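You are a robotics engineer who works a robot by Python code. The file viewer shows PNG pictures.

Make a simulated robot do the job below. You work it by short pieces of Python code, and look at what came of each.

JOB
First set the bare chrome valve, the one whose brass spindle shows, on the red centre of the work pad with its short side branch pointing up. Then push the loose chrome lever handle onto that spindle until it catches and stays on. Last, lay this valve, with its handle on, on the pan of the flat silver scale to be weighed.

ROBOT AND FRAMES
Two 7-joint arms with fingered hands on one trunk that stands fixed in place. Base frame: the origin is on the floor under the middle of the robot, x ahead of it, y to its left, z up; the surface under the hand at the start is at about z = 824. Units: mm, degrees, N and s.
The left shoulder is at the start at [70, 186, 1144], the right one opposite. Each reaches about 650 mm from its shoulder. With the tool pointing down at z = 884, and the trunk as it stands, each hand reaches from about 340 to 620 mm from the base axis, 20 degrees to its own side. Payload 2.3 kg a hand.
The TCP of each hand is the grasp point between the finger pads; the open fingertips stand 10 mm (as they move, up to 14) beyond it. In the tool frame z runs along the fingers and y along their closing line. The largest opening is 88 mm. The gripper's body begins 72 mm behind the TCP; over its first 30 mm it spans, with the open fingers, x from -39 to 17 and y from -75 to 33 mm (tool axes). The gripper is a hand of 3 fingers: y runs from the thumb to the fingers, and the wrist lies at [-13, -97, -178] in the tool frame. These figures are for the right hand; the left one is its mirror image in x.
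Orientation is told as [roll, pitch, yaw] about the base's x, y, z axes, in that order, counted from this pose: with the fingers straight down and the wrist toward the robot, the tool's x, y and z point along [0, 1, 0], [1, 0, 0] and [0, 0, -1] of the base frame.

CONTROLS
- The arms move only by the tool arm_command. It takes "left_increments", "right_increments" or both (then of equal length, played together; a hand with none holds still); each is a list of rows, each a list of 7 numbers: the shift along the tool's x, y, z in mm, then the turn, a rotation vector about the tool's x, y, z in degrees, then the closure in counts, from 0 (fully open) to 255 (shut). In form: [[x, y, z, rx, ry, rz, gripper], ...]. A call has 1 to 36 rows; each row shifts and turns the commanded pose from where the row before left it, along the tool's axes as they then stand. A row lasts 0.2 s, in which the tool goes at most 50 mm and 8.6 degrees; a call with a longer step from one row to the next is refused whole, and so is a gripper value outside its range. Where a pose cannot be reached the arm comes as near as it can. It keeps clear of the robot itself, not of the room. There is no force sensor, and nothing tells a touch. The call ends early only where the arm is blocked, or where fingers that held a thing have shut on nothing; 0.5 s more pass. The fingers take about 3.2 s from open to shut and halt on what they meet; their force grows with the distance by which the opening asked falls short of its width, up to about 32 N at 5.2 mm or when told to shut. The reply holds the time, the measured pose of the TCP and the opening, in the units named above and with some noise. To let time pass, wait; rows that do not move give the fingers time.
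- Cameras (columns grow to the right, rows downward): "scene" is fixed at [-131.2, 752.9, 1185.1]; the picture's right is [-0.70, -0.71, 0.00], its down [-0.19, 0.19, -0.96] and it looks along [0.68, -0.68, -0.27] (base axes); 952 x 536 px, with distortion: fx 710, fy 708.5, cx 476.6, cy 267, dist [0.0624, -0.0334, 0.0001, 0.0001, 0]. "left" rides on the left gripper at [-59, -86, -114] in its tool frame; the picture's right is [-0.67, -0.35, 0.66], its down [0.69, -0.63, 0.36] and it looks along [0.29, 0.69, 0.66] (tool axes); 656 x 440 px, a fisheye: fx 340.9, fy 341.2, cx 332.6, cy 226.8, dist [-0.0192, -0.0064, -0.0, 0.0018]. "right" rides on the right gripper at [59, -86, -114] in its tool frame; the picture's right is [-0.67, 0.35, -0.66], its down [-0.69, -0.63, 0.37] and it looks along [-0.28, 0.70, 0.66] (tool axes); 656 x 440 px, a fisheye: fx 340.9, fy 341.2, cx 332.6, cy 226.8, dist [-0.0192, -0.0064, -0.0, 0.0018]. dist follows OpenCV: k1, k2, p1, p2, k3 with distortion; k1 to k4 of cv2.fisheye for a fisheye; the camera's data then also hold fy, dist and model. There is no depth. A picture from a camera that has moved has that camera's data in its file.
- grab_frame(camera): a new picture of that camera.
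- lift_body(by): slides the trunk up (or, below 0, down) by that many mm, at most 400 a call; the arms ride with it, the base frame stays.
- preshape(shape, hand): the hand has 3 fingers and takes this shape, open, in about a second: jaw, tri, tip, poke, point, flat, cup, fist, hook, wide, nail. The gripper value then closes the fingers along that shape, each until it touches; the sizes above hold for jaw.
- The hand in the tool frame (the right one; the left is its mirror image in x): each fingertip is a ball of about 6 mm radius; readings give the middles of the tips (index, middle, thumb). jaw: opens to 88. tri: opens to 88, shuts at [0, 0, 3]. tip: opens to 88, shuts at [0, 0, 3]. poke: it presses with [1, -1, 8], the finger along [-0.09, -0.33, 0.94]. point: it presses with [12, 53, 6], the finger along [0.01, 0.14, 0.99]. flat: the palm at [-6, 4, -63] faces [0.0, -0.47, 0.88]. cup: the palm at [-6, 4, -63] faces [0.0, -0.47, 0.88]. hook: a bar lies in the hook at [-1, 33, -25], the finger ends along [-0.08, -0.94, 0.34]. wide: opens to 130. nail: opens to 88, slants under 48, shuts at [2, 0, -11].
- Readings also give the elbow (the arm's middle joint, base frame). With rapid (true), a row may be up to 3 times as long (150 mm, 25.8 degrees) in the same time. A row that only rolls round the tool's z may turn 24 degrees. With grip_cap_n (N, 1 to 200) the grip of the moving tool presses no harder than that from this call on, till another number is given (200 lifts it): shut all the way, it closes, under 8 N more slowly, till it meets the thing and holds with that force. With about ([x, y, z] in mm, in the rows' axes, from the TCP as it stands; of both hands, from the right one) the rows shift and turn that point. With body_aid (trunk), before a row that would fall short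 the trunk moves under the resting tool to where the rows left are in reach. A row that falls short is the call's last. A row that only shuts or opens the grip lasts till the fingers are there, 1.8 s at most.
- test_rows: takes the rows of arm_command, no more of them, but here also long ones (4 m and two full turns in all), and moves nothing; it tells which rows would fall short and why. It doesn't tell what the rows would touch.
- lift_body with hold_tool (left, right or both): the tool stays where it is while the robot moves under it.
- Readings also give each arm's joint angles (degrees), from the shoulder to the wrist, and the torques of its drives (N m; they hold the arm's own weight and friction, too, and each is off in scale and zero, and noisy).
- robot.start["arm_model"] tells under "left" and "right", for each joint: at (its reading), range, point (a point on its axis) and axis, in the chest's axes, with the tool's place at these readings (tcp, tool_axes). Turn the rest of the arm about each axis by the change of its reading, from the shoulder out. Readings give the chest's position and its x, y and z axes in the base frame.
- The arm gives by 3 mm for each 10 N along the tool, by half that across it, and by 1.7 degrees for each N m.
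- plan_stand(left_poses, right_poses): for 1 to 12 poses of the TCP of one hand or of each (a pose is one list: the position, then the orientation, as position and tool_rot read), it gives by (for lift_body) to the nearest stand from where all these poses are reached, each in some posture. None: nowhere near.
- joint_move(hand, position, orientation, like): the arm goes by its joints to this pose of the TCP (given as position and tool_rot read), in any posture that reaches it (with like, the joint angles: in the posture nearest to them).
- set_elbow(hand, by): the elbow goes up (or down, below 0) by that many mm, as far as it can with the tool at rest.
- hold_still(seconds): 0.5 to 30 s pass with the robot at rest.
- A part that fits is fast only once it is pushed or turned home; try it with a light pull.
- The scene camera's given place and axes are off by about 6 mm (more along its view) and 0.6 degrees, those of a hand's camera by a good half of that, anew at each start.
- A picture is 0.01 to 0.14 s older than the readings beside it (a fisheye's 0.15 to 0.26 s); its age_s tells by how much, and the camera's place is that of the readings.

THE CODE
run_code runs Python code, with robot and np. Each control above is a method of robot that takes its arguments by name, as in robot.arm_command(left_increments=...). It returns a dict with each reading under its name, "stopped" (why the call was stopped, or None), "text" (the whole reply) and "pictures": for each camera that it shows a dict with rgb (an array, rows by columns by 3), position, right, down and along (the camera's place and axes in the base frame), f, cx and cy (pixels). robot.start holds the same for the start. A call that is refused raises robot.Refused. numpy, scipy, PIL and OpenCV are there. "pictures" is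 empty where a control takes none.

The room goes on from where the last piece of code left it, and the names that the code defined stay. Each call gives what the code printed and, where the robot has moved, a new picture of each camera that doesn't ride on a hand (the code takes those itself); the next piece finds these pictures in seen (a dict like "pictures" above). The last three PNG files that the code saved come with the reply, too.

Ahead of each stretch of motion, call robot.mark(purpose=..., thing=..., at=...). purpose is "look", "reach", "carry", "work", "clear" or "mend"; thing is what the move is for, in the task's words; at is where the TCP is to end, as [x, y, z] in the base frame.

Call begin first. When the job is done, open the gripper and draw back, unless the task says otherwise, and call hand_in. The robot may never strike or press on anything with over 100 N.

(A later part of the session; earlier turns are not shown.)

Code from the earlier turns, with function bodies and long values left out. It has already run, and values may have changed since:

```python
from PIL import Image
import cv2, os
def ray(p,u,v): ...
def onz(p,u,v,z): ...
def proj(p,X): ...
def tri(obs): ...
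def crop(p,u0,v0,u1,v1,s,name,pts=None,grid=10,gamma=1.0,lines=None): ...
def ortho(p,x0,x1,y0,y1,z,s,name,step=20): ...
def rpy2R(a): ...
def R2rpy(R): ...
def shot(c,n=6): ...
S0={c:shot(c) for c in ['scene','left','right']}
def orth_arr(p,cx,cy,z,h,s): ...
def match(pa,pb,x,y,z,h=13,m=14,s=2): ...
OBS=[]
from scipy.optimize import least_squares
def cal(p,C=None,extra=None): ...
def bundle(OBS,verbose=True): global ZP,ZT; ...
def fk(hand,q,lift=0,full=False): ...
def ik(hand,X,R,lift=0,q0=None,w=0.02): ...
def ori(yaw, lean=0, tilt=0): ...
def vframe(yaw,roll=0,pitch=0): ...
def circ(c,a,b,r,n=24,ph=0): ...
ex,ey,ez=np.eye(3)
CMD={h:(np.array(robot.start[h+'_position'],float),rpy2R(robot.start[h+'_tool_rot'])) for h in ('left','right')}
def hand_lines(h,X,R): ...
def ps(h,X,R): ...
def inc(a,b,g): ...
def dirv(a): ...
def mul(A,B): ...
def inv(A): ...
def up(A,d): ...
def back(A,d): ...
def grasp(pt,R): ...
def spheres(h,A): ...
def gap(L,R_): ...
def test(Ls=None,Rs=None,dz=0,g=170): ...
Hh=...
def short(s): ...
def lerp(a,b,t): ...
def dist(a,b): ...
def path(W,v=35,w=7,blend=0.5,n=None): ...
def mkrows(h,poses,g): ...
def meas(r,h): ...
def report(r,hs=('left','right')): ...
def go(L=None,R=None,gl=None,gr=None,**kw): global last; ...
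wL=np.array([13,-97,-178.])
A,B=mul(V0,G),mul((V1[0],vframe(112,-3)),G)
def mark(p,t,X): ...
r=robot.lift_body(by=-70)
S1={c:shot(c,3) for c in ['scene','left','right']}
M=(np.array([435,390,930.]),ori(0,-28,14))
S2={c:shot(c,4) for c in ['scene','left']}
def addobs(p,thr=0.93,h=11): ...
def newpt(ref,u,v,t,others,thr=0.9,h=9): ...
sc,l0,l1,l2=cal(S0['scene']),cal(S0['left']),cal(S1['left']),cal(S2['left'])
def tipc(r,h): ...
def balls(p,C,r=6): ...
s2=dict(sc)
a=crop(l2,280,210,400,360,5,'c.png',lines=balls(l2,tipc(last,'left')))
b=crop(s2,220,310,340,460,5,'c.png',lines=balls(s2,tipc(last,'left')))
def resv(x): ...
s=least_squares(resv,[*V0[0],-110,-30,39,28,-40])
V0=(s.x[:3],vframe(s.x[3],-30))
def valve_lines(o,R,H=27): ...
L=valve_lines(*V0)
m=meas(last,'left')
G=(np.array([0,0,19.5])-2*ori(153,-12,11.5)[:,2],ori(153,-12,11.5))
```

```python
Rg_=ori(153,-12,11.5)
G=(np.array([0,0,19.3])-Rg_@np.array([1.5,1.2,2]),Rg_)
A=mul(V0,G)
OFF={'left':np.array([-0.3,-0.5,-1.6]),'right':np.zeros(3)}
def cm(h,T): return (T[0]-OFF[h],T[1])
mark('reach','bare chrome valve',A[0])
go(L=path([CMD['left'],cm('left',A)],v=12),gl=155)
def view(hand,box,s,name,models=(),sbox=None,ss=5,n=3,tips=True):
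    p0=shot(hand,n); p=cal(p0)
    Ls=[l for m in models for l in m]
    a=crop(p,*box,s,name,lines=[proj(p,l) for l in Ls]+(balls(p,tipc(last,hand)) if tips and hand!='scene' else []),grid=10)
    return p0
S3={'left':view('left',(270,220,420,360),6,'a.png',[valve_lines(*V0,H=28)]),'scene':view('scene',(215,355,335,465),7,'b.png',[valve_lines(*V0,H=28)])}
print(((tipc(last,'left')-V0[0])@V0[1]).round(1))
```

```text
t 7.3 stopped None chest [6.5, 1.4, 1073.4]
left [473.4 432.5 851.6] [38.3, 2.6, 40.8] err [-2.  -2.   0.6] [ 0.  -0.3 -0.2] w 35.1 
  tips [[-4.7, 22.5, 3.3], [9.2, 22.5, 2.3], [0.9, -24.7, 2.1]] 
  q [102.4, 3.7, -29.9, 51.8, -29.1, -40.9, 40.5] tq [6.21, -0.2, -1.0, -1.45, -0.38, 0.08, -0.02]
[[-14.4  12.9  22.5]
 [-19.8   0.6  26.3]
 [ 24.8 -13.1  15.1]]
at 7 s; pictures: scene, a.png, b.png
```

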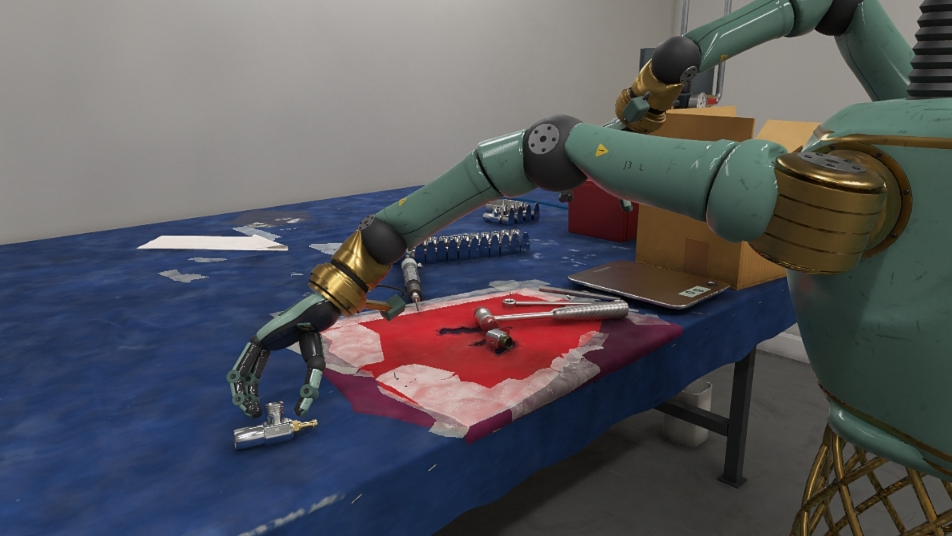

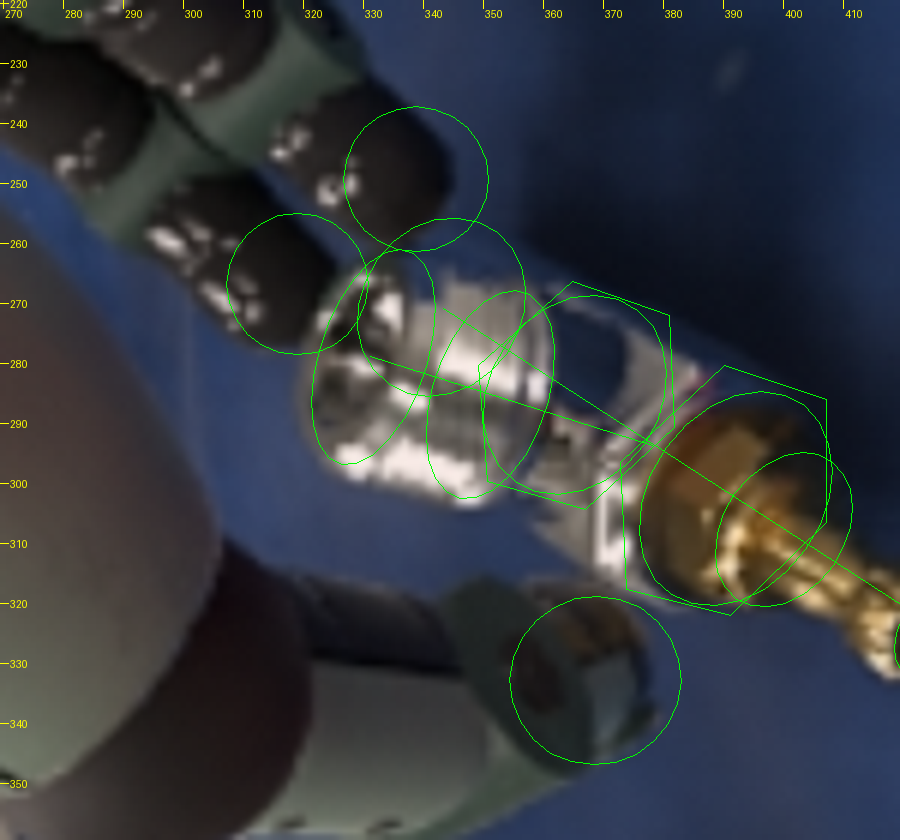

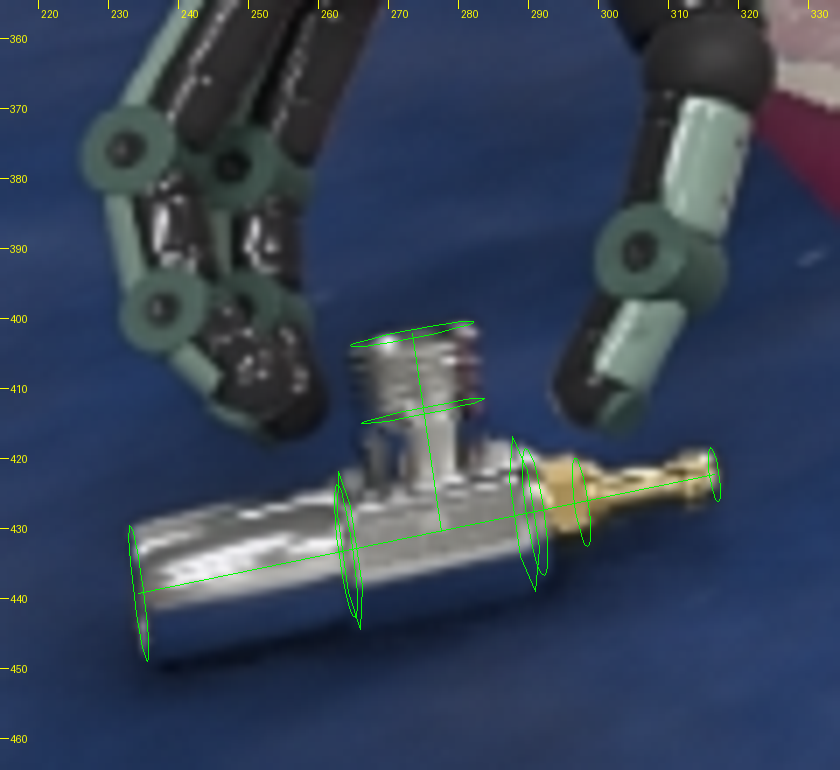

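```python
T=up(CMD['left'],[1.3,1.7,-1.5])
go(L=[T,T,T],gl=[170,255,255],grip_cap_n=20)
S4={'left':view('left',(290,230,450,360),6,'a.png',[valve_lines(*V0,H=28)]),'scene':view('scene',(215,355,335,465),7,'b.png',[valve_lines(*V0,H=28)])}
print(((tipc(last,'left')-V0[0])@V0[1]).round(1))
```

```text
t 9.8 stopped None chest [6.5, 1.4, 1073.5]
left [474.3 434.6 849.1] [38.3, 2.6, 40.8] err [-2.4 -1.6 -0.4] [ 0.  -0.3 -0.2] w 7.3 
  tips [[-6.6, 11.4, 3.9], [9.6, 4.0, 2.5], [0.3, -12.5, 2.3]] 
  q [101.8, 4.2, -29.7, 50.4, -29.0, -41.4, 40.1] tq [6.51, -0.34, -0.85, -1.4, -0.32, -0.08, 0.0]
[[-6.3 10.9 17.2]
 [-6.1 -6.7 20.3]
 [12.1 -5.7 15.2]]
at 10 s; pictures: scene, a.png, b.png
```

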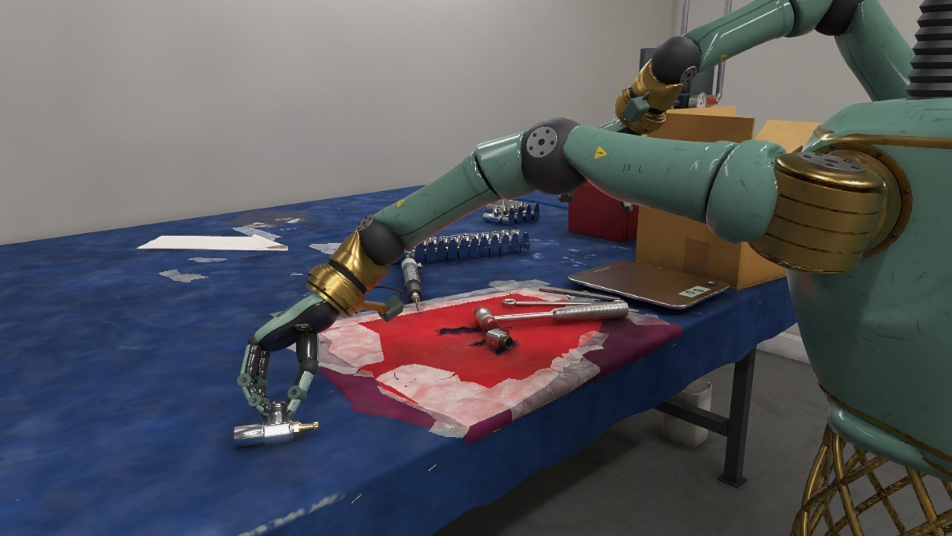

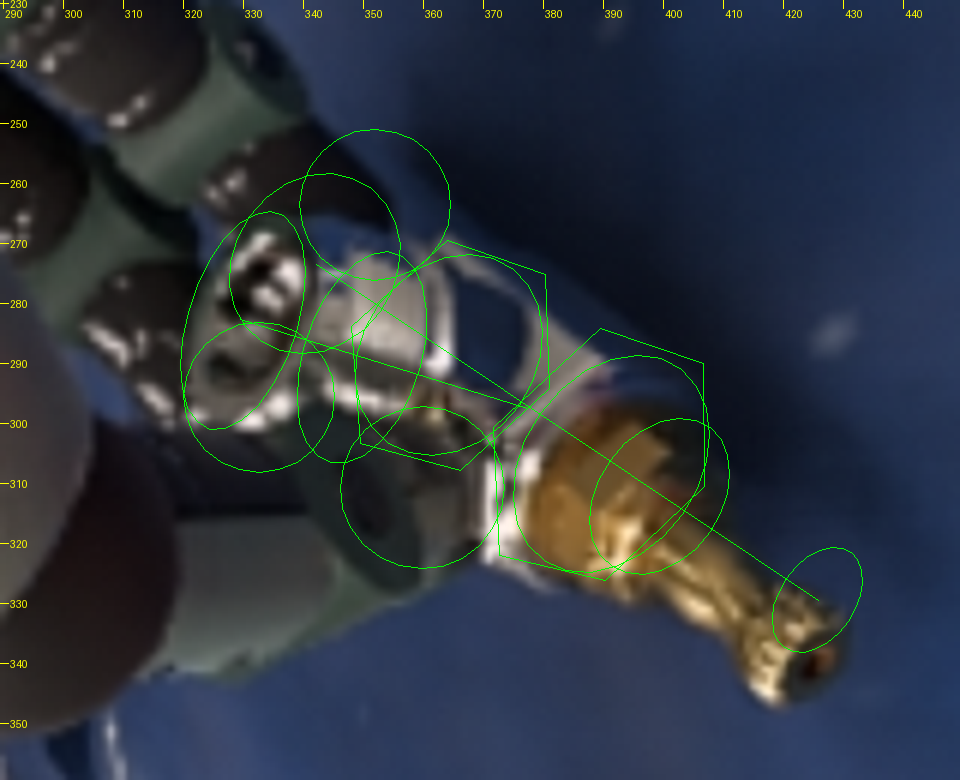

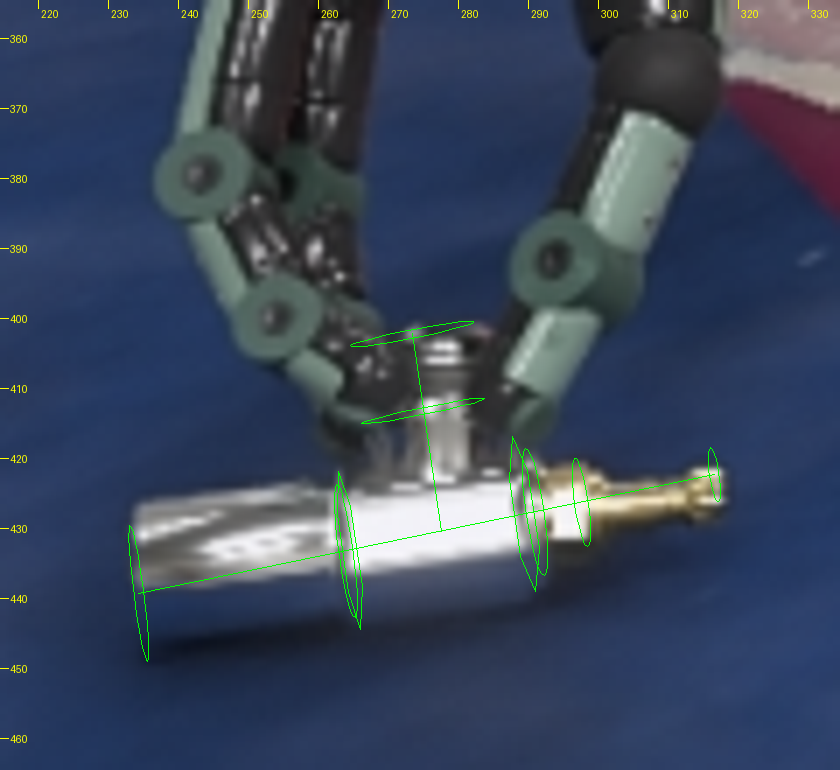

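```python
VP={'tip':[38.2,0,0],'top':[0,0,28.05],'rear':[-40.3,0,0]}
def fitvalve(obs,x0,prior=None):
    def res(x):
        R=vframe(x[3],x[4],x[5]); r=[proj(cal(p),x[:3]+R@np.array(VP[k] if isinstance(k,str) else k))[0]-[u,v] for p,k,u,v in obs]
        r.append((x-np.array(x0))/np.array(prior if prior is not None else [20]*6))
        return np.concatenate(r)
    s=least_squares(res,np.array(x0,float)); print('valve',s.x.round(2),s.fun[:-6].round(1))
    return (s.x[:3],vframe(*s.x[3:]))
Vh=fitvalve([(S4['left'],'tip',425,340),(S4['left'],'top',330,282.5),(S4['scene'],'tip',317.5,425),(S4['scene'],'rear',234,436),(S4['scene'],'top',276.5,402.3)],[465,440,832,-120,-30,0])
Lm=meas(last,'left'); G=mul(inv(Vh),Lm); print(G[0],R2rpy(G[1]),G[1]@wL)
for phi in (100,105,110,115):
    V1=(np.array([506,165,837.9]),vframe(phi,-3)); B=mul(V1,G); print(phi,B[0].round(1),R2rpy(B[1]).round(0),ik('left',B[0]-[4.5,0,0],B[1],-70)[0].round(0))
    pp=path([CMD['left'],up(CMD['left'],60),up(B,70),up(B,20)],w=6.5,blend=0.4)
    print(len(pp),short(test(pp+[B,up(B,30),up(Hh,50),Hh],None,0,255)))
```

```text
valve [ 465.76  439.62  832.29 -118.42  -30.81    0.3 ] [-0.6 -0.3  1.3  0.6 -0.4 -0.4  0.3 -0.4 -0.8 -1. ]
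[ 0.26008729 -0.1141008  19.51107734] [  9.27883246  -7.94733561 160.52890395] [119.03731131 -25.25236638 162.6481986 ]
100 [505.1 165.1 857.4] [  12.   -7. -100.] [  93.    8.  -29.   24. -107.   88.   50.]
26 every row is in reach
105 [505.1 165.  857.4] [ 12.  -7. -95.] [ 100.    5.  -25.   40. -109.   81.   45.]
26 every row is in reach
110 [505.1 164.9 857.4] [ 12.  -7. -90.] [ 105.    4.  -23.   49. -109.   75.   44.]
25 every row is in reach
115 [505.1 164.9 857.4] [ 12.  -7. -85.] [ 108.    4.  -21.   57. -108.   70.   43.]
24 every row is in reach
at 10 s; pictures: scene
```

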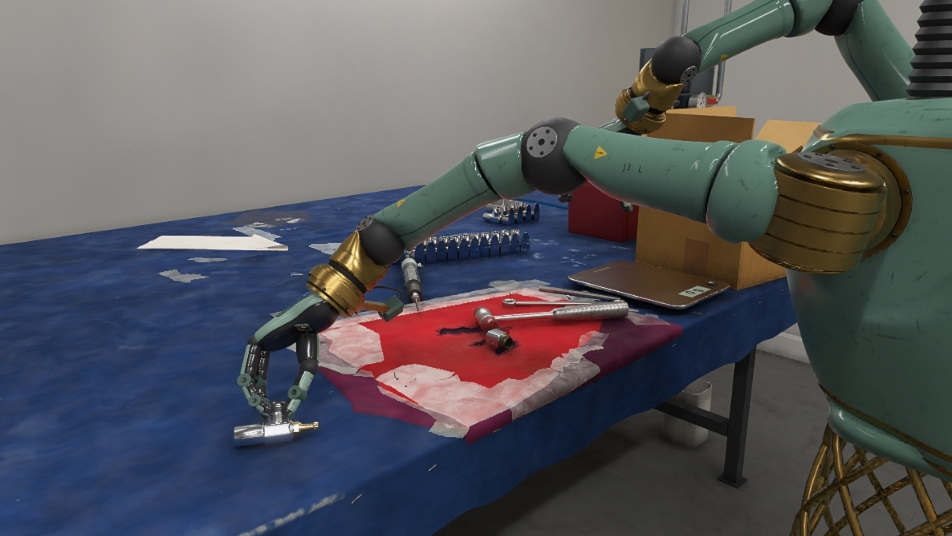

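```python
V1=(np.array([508,164,837.9]),vframe(112,-3)); B=mul(V1,G)
mark('carry','bare chrome valve',B[0])
go(L=path([CMD['left'],up(CMD['left'],[-2,-4,22])],v=9))
S5={'left':view('left',(290,230,450,360),6,'a.png',[valve_lines(*mul(meas(last,'left'),inv(G)),H=28)]),'scene':view('scene',(215,335,335,455),7,'b.png',[valve_lines(*mul(meas(last,'left'),inv(G)),H=28)])}
```

```text
t 11.2 stopped None chest [6.8, 1.8, 1073.4]
left [472.  431.4 871.8] [38.2, 2.6, 40.8] err [-2.7 -0.8  0.3] [-0.1 -0.4 -0.2] w 7.2 
  tips [[-3.5, 11.6, 3.9], [9.4, 1.2, 0.9], [0.8, -11.7, 2.3]] 
  q [106.7, 2.8, -30.0, 54.8, -29.1, -41.5, 38.9] tq [6.48, -0.57, -1.16, -1.48, -0.5, -0.06, 0.02]
at 11 s; pictures: scene, a.png, b.png
```

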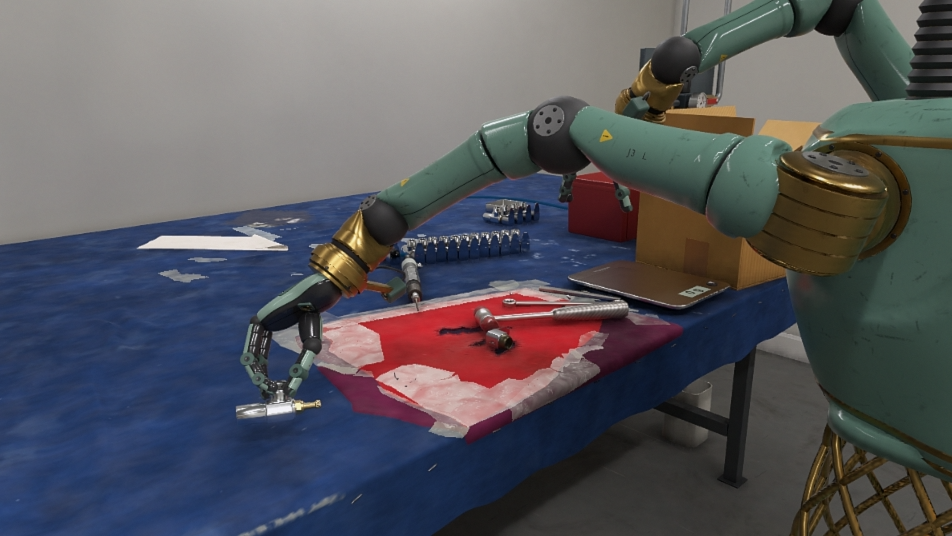

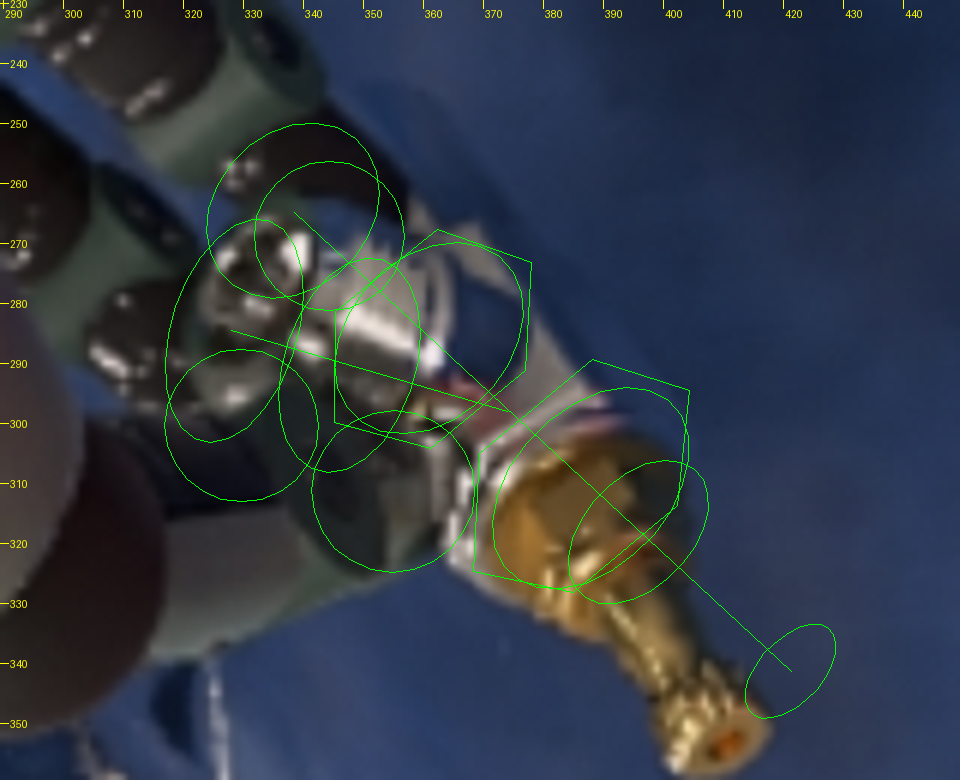

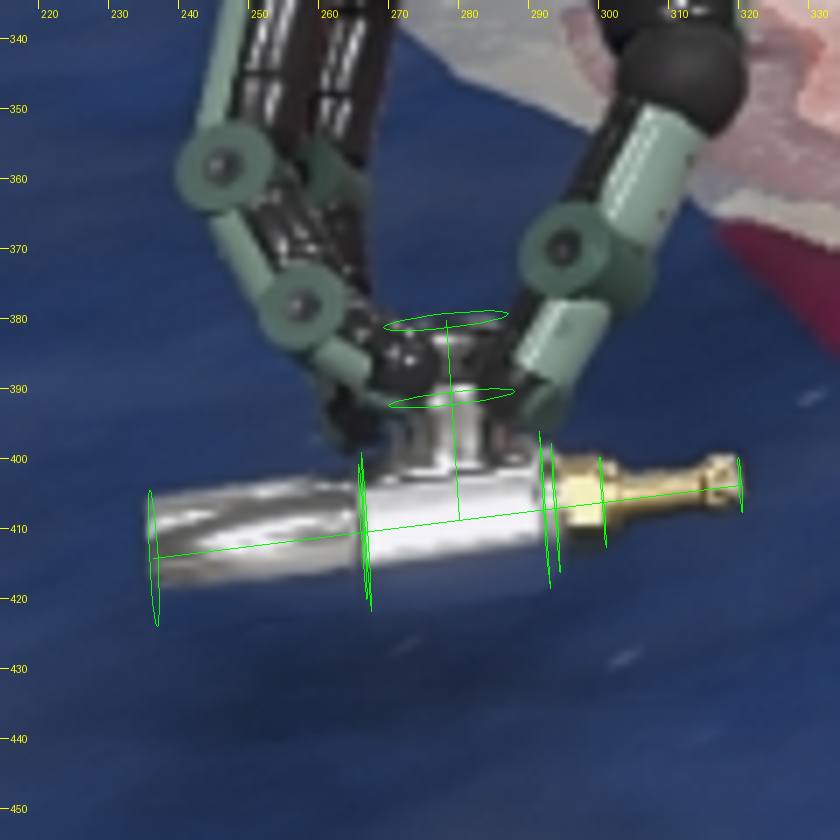

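```python
last=robot.hold_still(seconds=0.6); report(last,['left'])
S6={'left':view('left',(290,230,450,370),6,'a.png',[],tips=False),'scene':view('scene',(215,335,335,455),7,'b.png',[])}
Vh=fitvalve([(S5['left'],'tip',410.5,353),(S5['left'],'top',330,281),(S5['scene'],'tip',320,403),(S5['scene'],'rear',236,415),(S5['scene'],'top',278,381)],[465,440,852,-125,-30,0])
```

```text
t 11.8 stopped None chest [6.8, 1.8, 1073.4]
left [471.9 431.4 871.6] [38.3, 2.6, 40.8] err [-2.8 -0.8  0.1] [ 0.  -0.3 -0.2] w 6.8 
  tips [[-3.5, 11.6, 3.9], [8.8, 2.2, 2.2], [-2.3, -12.2, 2.2]] 
  q [106.7, 2.8, -30.0, 54.8, -29.1, -41.5, 38.9] tq [6.84, -1.01, -1.16, -1.4, -0.5, -0.02, 0.0]
valve [ 461.31  438.25  856.6  -122.53  -40.64   -3.16] [ 0.3  0.2 -0.1 -0.  -0.6 -0.2  0.3 -0.1 -0.2 -0. ]
at 12 s; pictures: scene, a.png, b.png
```

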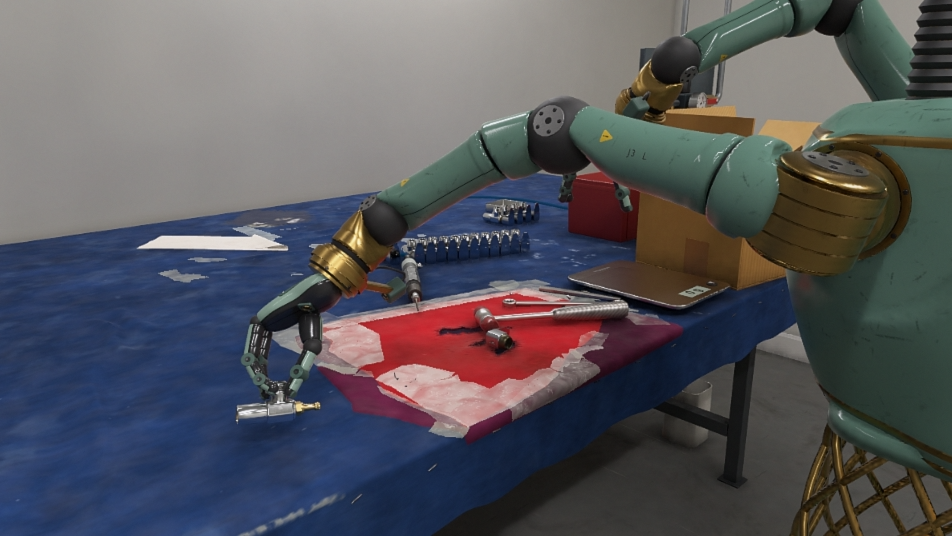

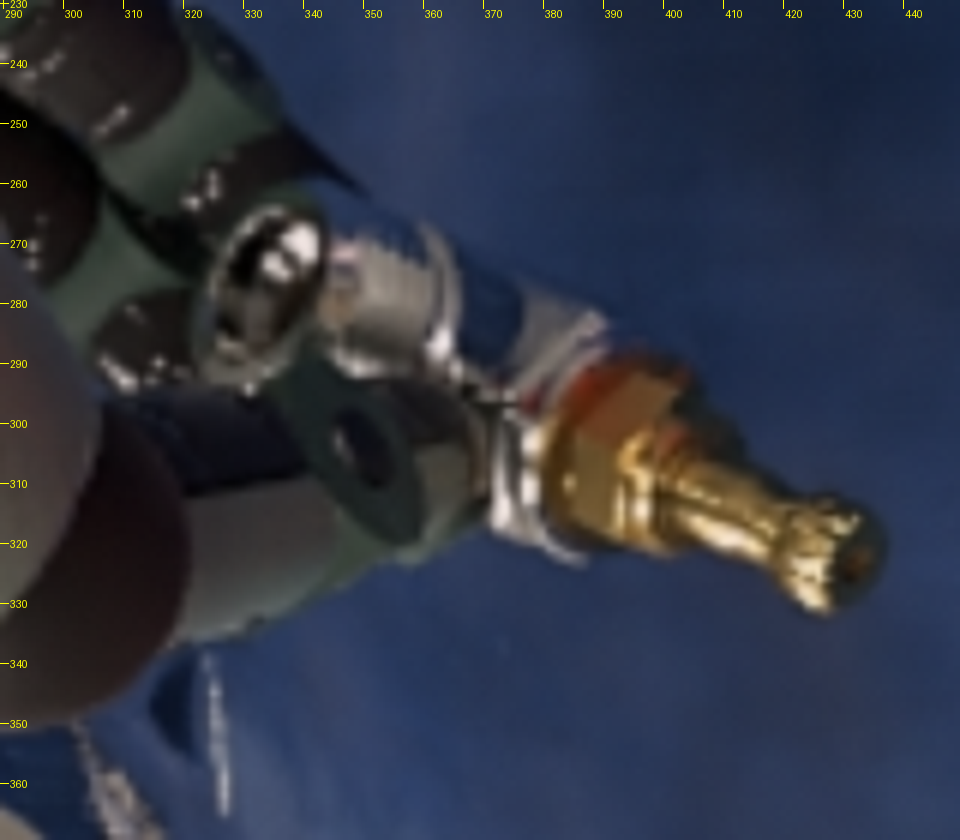

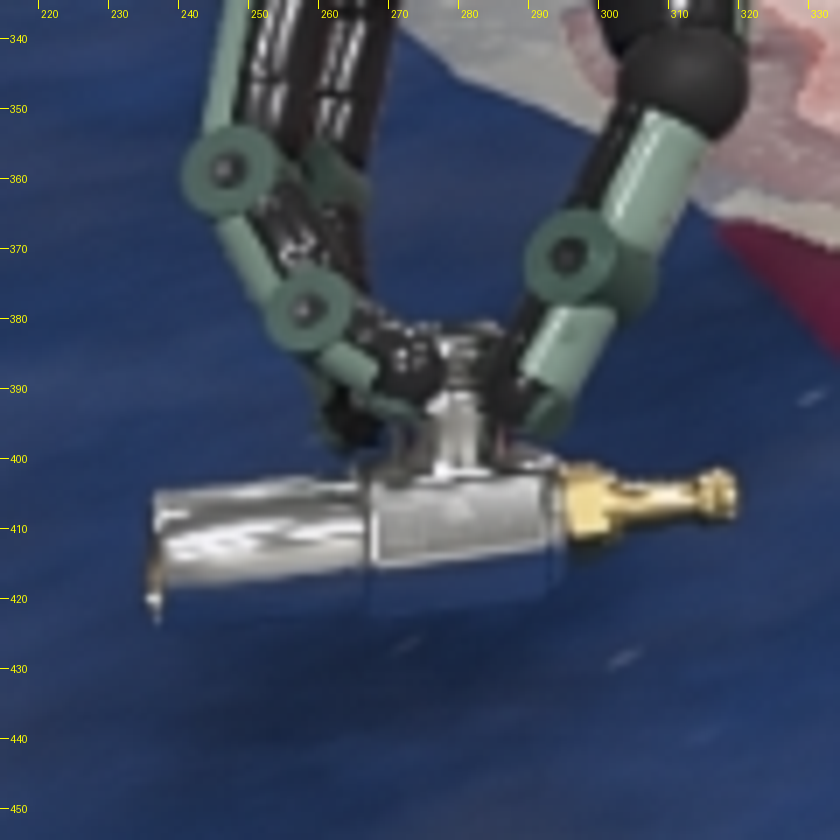

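```python
ims=[]
for i in range(4):
    last=robot.hold_still(seconds=0.5); print(last['t'],last['left_width'],last['left_fingertips'])
    for j in range(2):
        p=robot.grab_frame(camera='left')['pictures']['left']; ims.append(cv2.resize(p['rgb'][230:370,290:450],None,fx=2.2,fy=2.2,interpolation=cv2.INTER_CUBIC))
Image.fromarray(np.vstack([np.hstack(ims[:4]),np.hstack(ims[4:])])).save('a.png')
```

```text
12.3 6.4 [[-6.1, 12.4, 3.9], [9.9, 3.5, 2.1], [-0.2, -11.9, 1.3]]
12.8 6.4 [[-6.1, 12.4, 3.9], [9.9, 3.5, 2.1], [-0.2, -11.9, 1.3]]
13.3 6.4 [[-6.1, 12.4, 3.9], [9.9, 3.5, 2.1], [-0.2, -11.9, 1.3]]
13.8 6.4 [[-4.3, 12.1, 3.9], [9.9, 3.5, 2.1], [-0.4, -11.9, 1.3]]
at 14 s; pictures: scene, a.png
```

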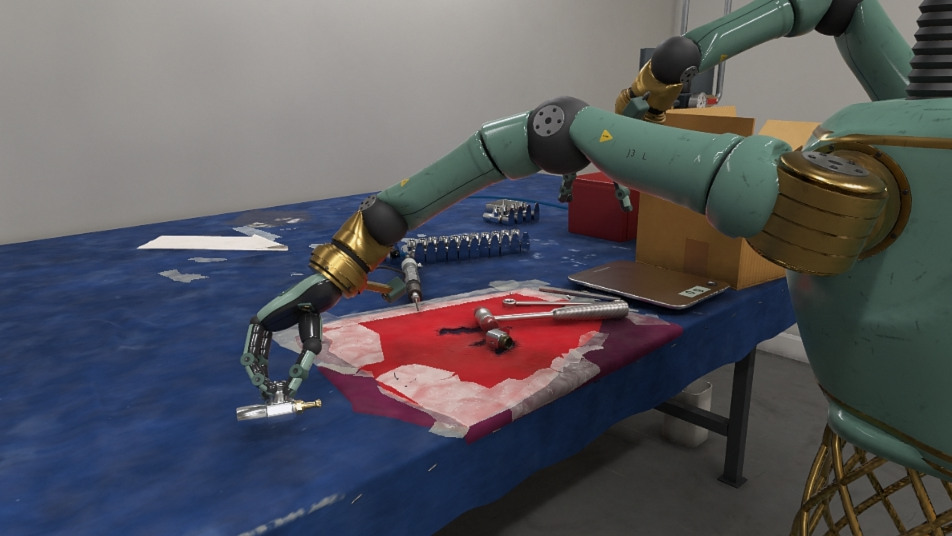

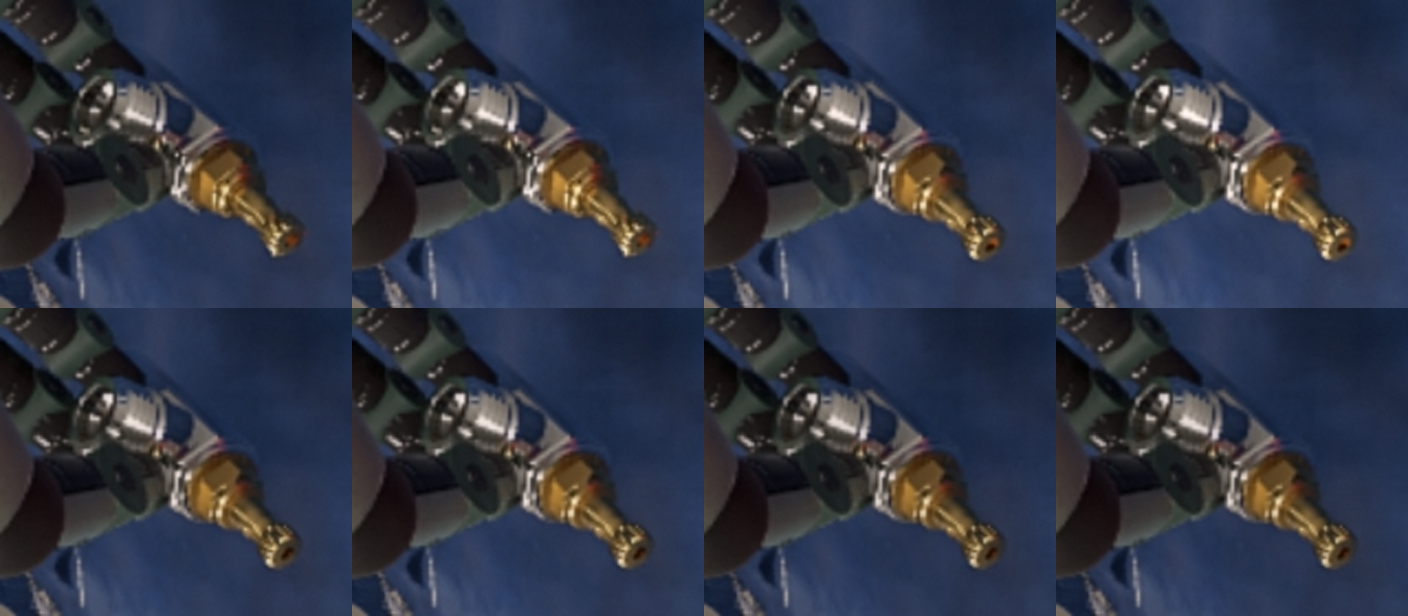

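```python
OFF['left']=np.array([-1.5,-1.3,-0.3])
mark('carry','bare chrome valve',B[0])
Bh=cm('left',up(B,14))
pp=path([CMD['left'],up(CMD['left'],[0,-10,30]),up(Bh,[0,10,45]),Bh],w=6,blend=0.35)
print(len(pp))
go(L=pp)
Vn=mul(meas(last,'left'),inv(G))
print(proj(sc,Vn[0]))
S7={'left':view('left',(290,230,450,370),6,'a.png',[valve_lines(*Vn,H=28)],tips=False),'scene':view('scene',(400,270,530,370),7,'b.png',[valve_lines(*Vn,H=28)]),'right':view('right',(0,0,656,440),2,'c.png',[valve_lines(*Vn,H=28)])}
```

```text
26
t 19.5 stopped None chest [6.7, 1.9, 1073.4]
left [507.2 162.7 873.2] [12.1, -7.1, -87.9] err [-1.4 -2.5  1.5] [-0.2  0.  -0.1] w 6.3 
  tips [[-4.7, 10.1, 3.1], [8.6, 3.0, 3.2], [-1.2, -12.9, 1.4]] 
  q [96.9, 36.3, 62.9, 53.8, -24.9, -58.5, -97.2] tq [6.97, -0.01, 2.12, -0.25, 0.54, 0.17, 0.06]
[[452.88875266 328.52746046]]
at 19 s; pictures: scene, a.png, b.png, c.png
```

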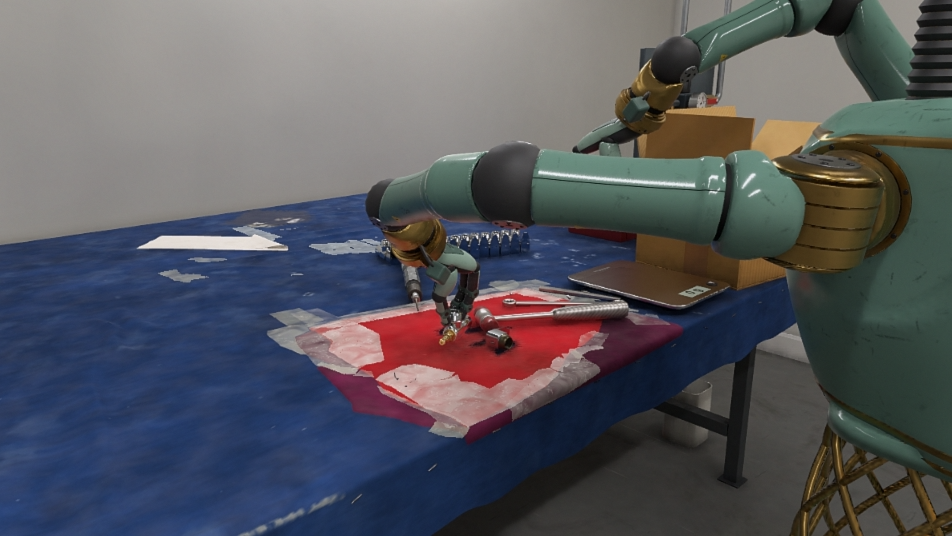

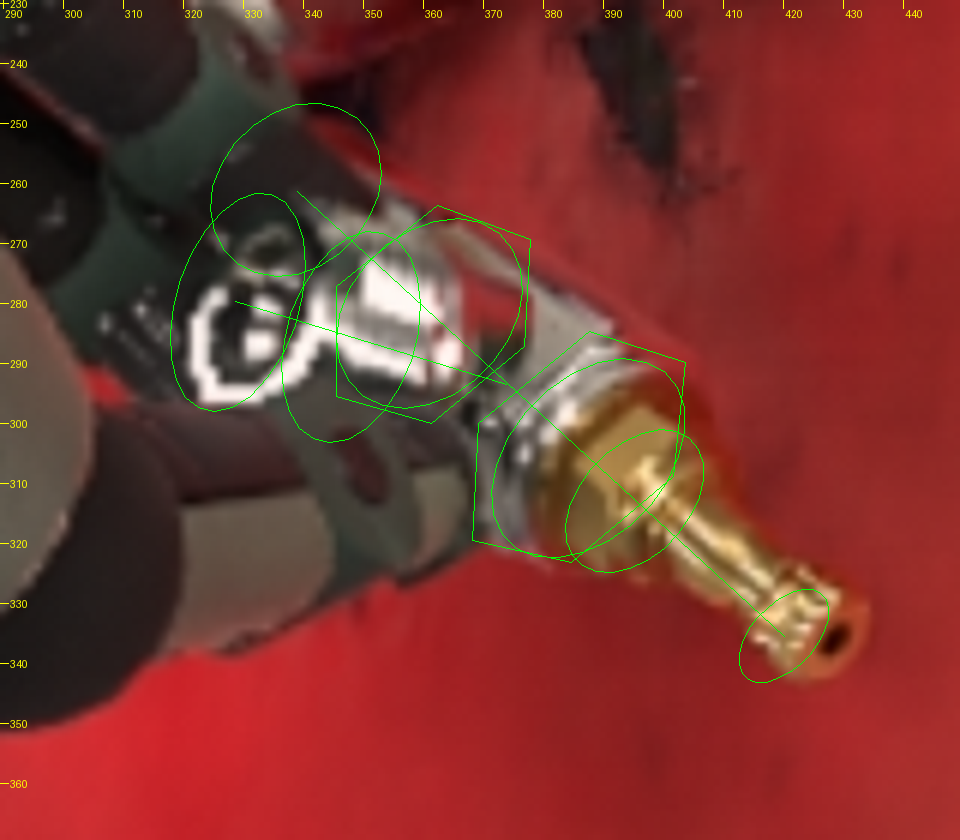

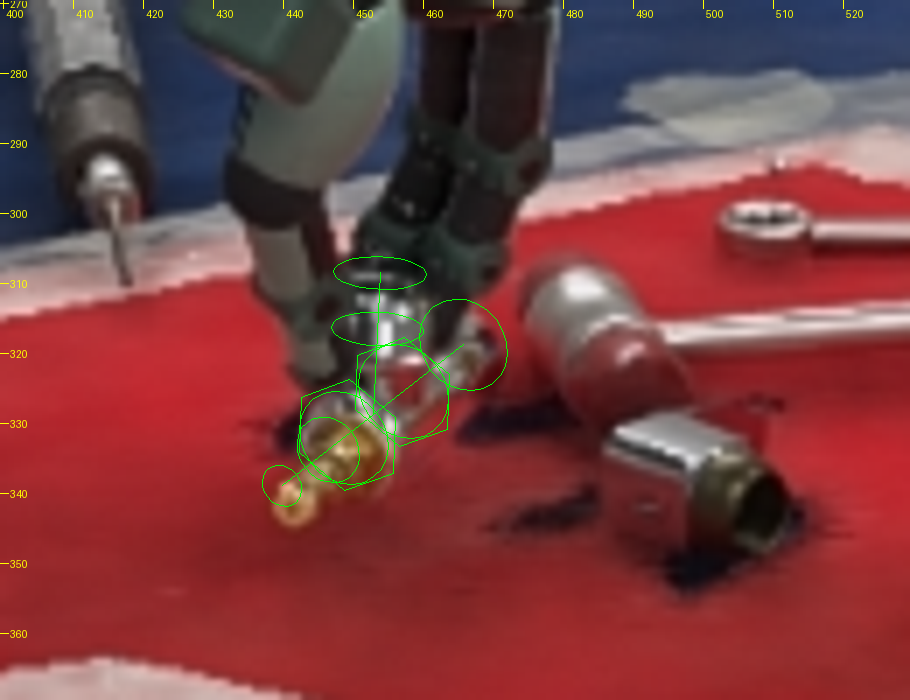

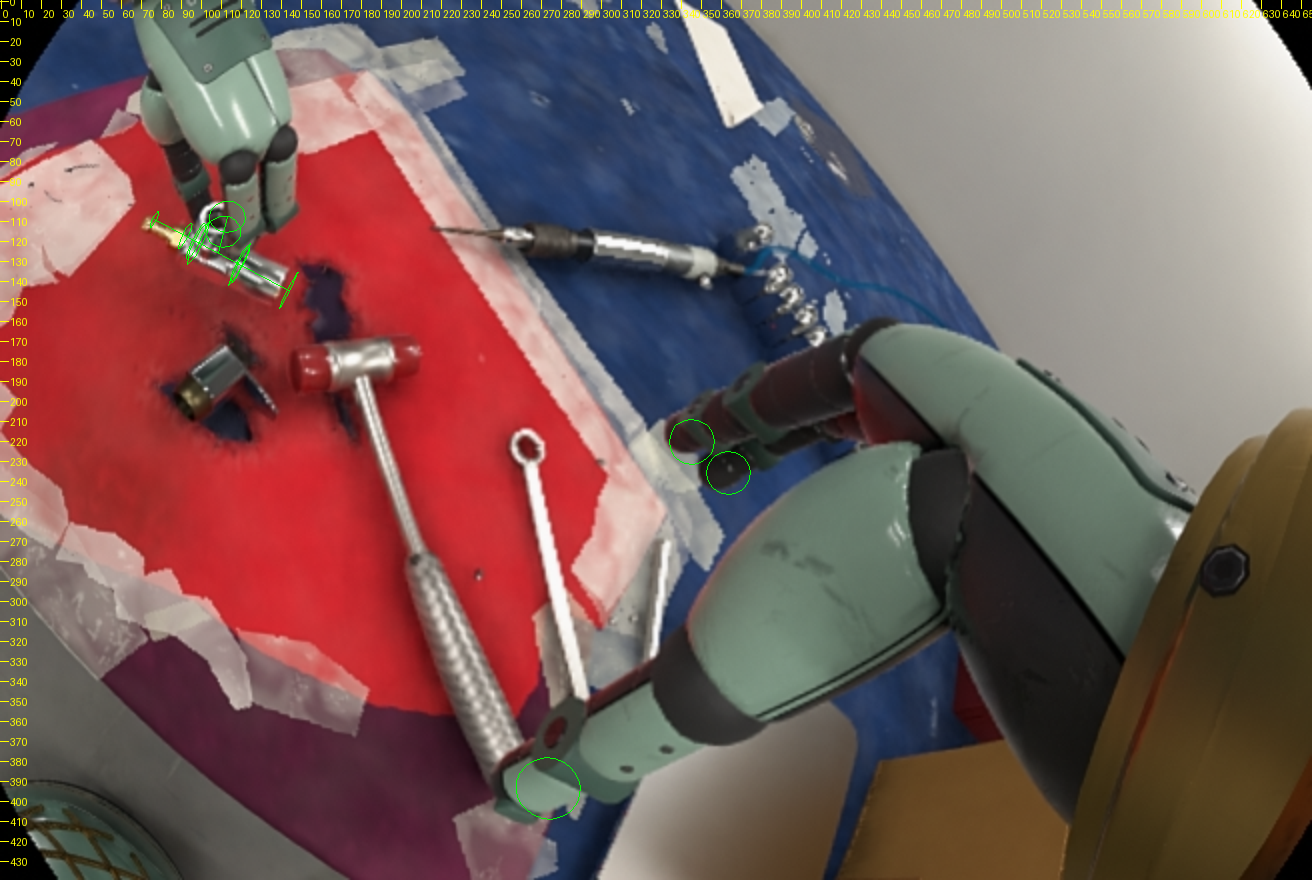

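```python
print(addobs(S7['left'],h=9),addobs(S7['right']))
bundle(OBS)
sc=cal(S0['scene'])
crop(cal(S7['left']),0,0,656,440,2,'a.png',grid=50,pts=proj(cal(S7['left']),[o[1] for o in OBS]))
crop(cal(S7['right']),60,85,160,165,10,'b.png')
crop(cal(S7['left']),380,140,500,250,8,'c.png')
```

```text
8 14
scene [-1.25 -0.89  7.13 -0.17 -0.02 -0.23] [1.59 1.31 1.63 0.11 0.14 0.12]
left [ 0.72 -0.84 -2.67 -0.05  0.02 -0.1 ] [0.93 0.48 0.56 0.1  0.09 0.11]
right [-0.   -0.89  2.33  0.01  0.19  0.  ] [1.   0.89 1.02 0.1  0.12 0.11]
zt,zp 822.8059481698648 827.1748411699929 [1.06023484 1.05203917]
left 33 rms 0.16 [-0.06 -0.27  0.08 -0.01 -0.04 -0.03]
right 25 rms 0.14 [-0.34 -0.19  0.17  0.01  0.   -0.01]
scene 32 rms 0.26 [-0.02 -0.02  0.03 -0.01 -0.   -0.02]
left 27 rms 0.18 [ 0.38  0.38 -0.18 -0.08  0.08 -0.01]
right 18 rms 0.19 [ 0.34  0.04 -0.19 -0.02  0.04  0.14]
right 14 rms 0.12 [ 0.    0.11  0.06  0.02  0.   -0.12]
left 8 rms 0.16 [0.31 0.01 0.08 0.17 0.03 0.08]
left 6 rms 0.09 [-0.74 -0.13 -0.03 -0.06 -0.06 -0.06]
at 19 s; pictures: a.png, b.png, c.png
```

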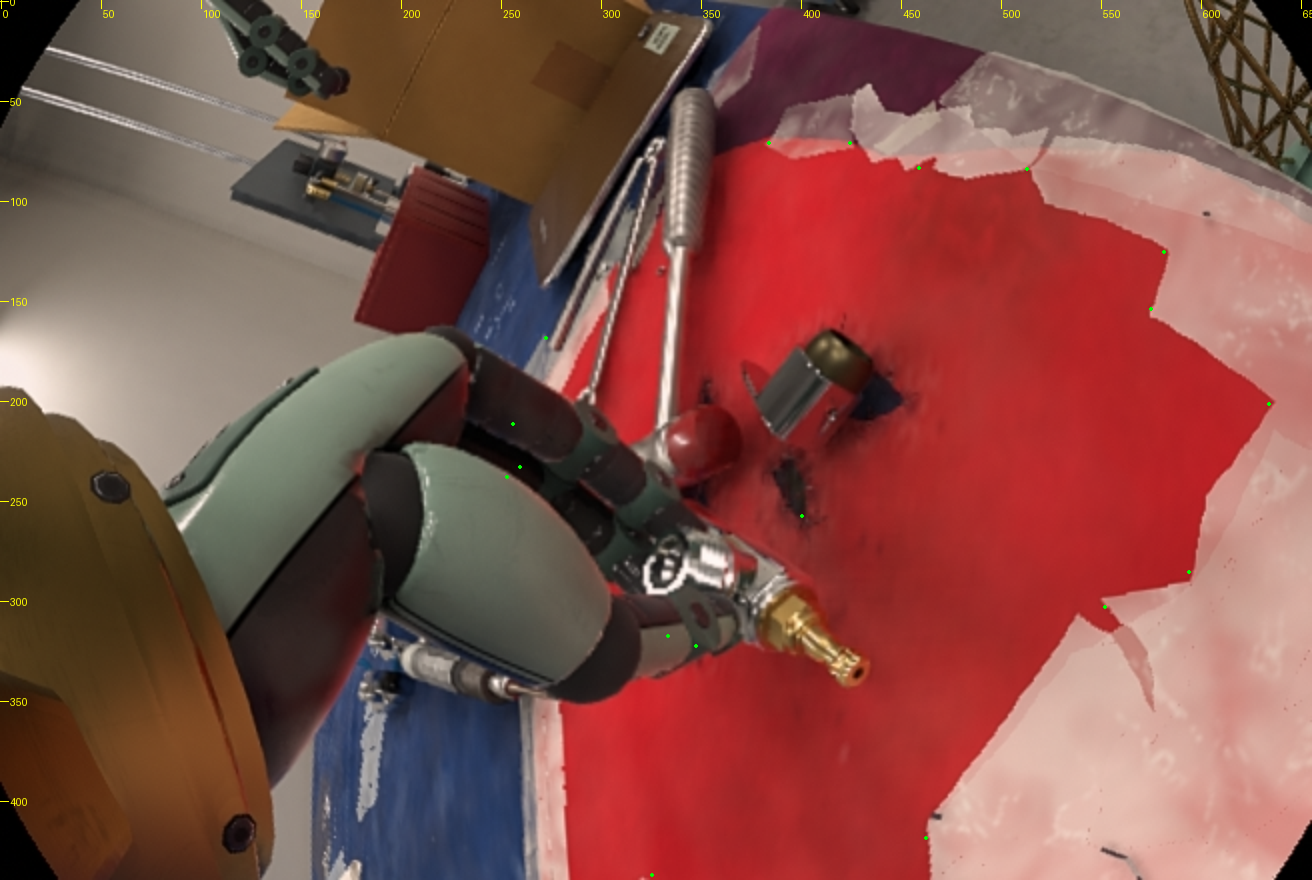

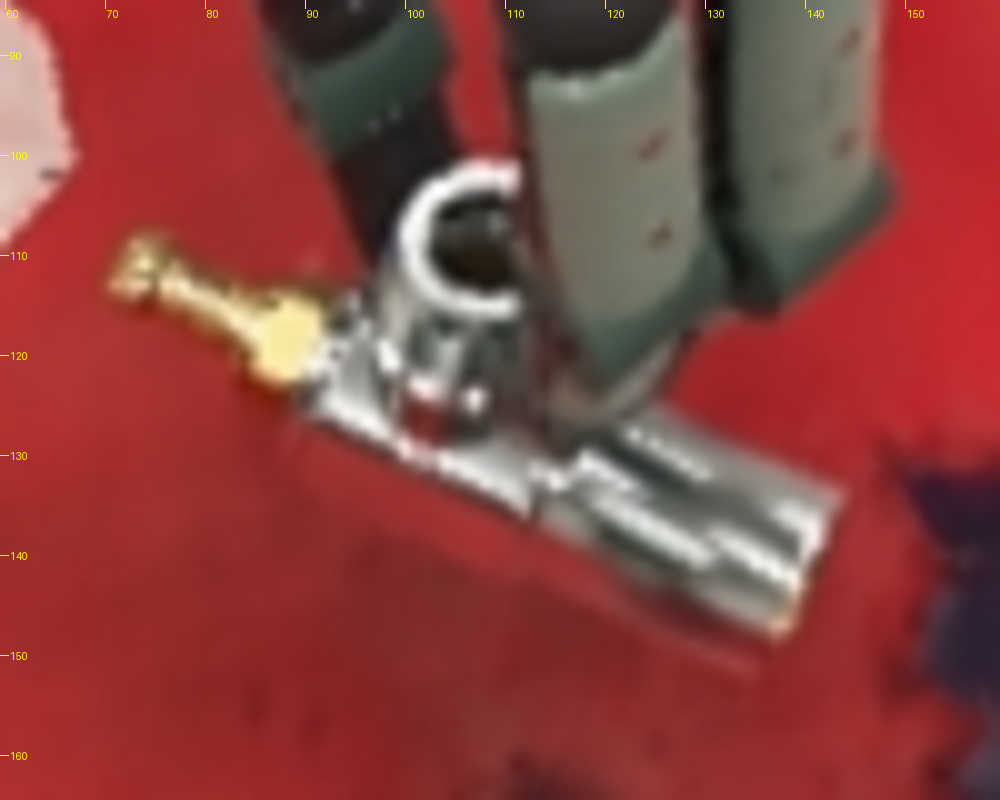

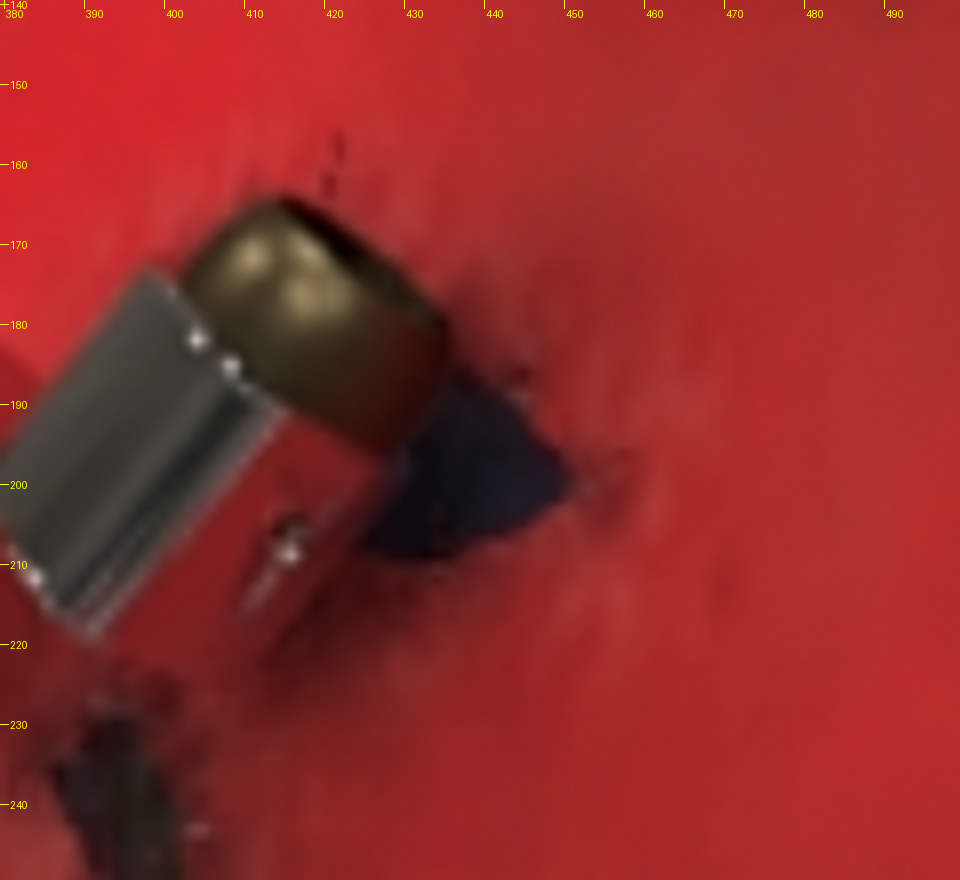

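```python
Vh=fitvalve([(S7['left'],'tip',428.5,336),(S7['left'],'top',332.5,280),(S7['scene'],'tip',441.7,341.7),(S7['right'],'tip',71.8,110.5),(S7['right'],'top',108.5,108.3),(S7['right'],'rear',139.5,142.7)],[505,163,852,112,-3,0])
def rsq(x,w,h,r,n=4):
    pts=[]
    for k,(sy,sz) in enumerate([(1,1),(-1,1),(-1,-1),(1,-1)]):
        for t in np.linspace(0,np.pi/2,n)+k*np.pi/2: pts.append([x,sy*(w-r)+r*np.cos(t),sz*(h-r)+r*np.sin(t)])
    return np.array(pts+[pts[0]])
HL=dict(L=31.5,b=10.5,w=10,h=10.5,r=4.5)
def handle_lines(o,R):
    # origin: socket mouth, x into the handle, blade toward -y
    d=HL
    L=[circ([0,0,0],ey,ez,8.3),circ([d['b'],0,0],ey,ez,9.7),rsq(d['b'],d['w'],d['h'],d['r']),rsq(d['L'],d['w'],d['h'],d['r']),np.array([[0,0,0],[d['L'],0,0]]),
       np.array([[d['L'],-6,d['h']],[d['L'],-25,7.5],[d['L'],-34,3],[d['L'],-34,-3],[d['L'],-25,-7.5],[d['L'],-6,-d['h']]])]
    return [l@R.T+o for l in L]
def multi(ps,L,X,half=28,size=460,name='a.png',both=True,gamma=0.8):
    top=[];bot=[]
    for p0 in ps:
        p=cal(p0); c=proj(p,X)[0]; h=int(half*p['f']/np.linalg.norm(p['position']-X)); u,v=int(c[0]),int(c[1])
        H,W=p['rgb'].shape[:2]; u=min(max(u,h),W-h); v=min(max(v,h),H-h); s=max(2,int(round(size/(2*h))))
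        top.append(np.array(crop(p,u-h,v-h,u+h,v+h,s,name,gamma=gamma).resize((size,size),Image.LANCZOS)))
        bot.append(np.array(crop(p,u-h,v-h,u+h,v+h,s,name,gamma=gamma,lines=[proj(p,l) for l in L]).resize((size,size),Image.LANCZOS)))
    Image.fromarray(np.vstack([np.hstack(top),np.hstack(bot)]) if both else np.hstack(bot)).save(name)
Hd=(np.array([451.,118.3,838.]),vframe(0))
multi([S7['left'],S7['right'],S7['scene']],handle_lines(*Hd),np.array([468,112,838.]),name='a.png')
multi([S1['left'],S0['right'],S0['left']],handle_lines(*Hd),np.array([468,112,838.]),name='b.png')
multi([S7['left'],S7['right'],S7['scene']],valve_lines(*Vh,H=28),Vh[0],half=45,name='c.png')
```

```text
valve [504.91 165.11 853.51 113.67  -4.12   0.98] [-0.5 -0.8  0.9  0.4 -0.7 -0.5  0.3 -0.3 -0.6 -0.6  0.3  0.2]
at 19 s; pictures: a.png, b.png, c.png
```

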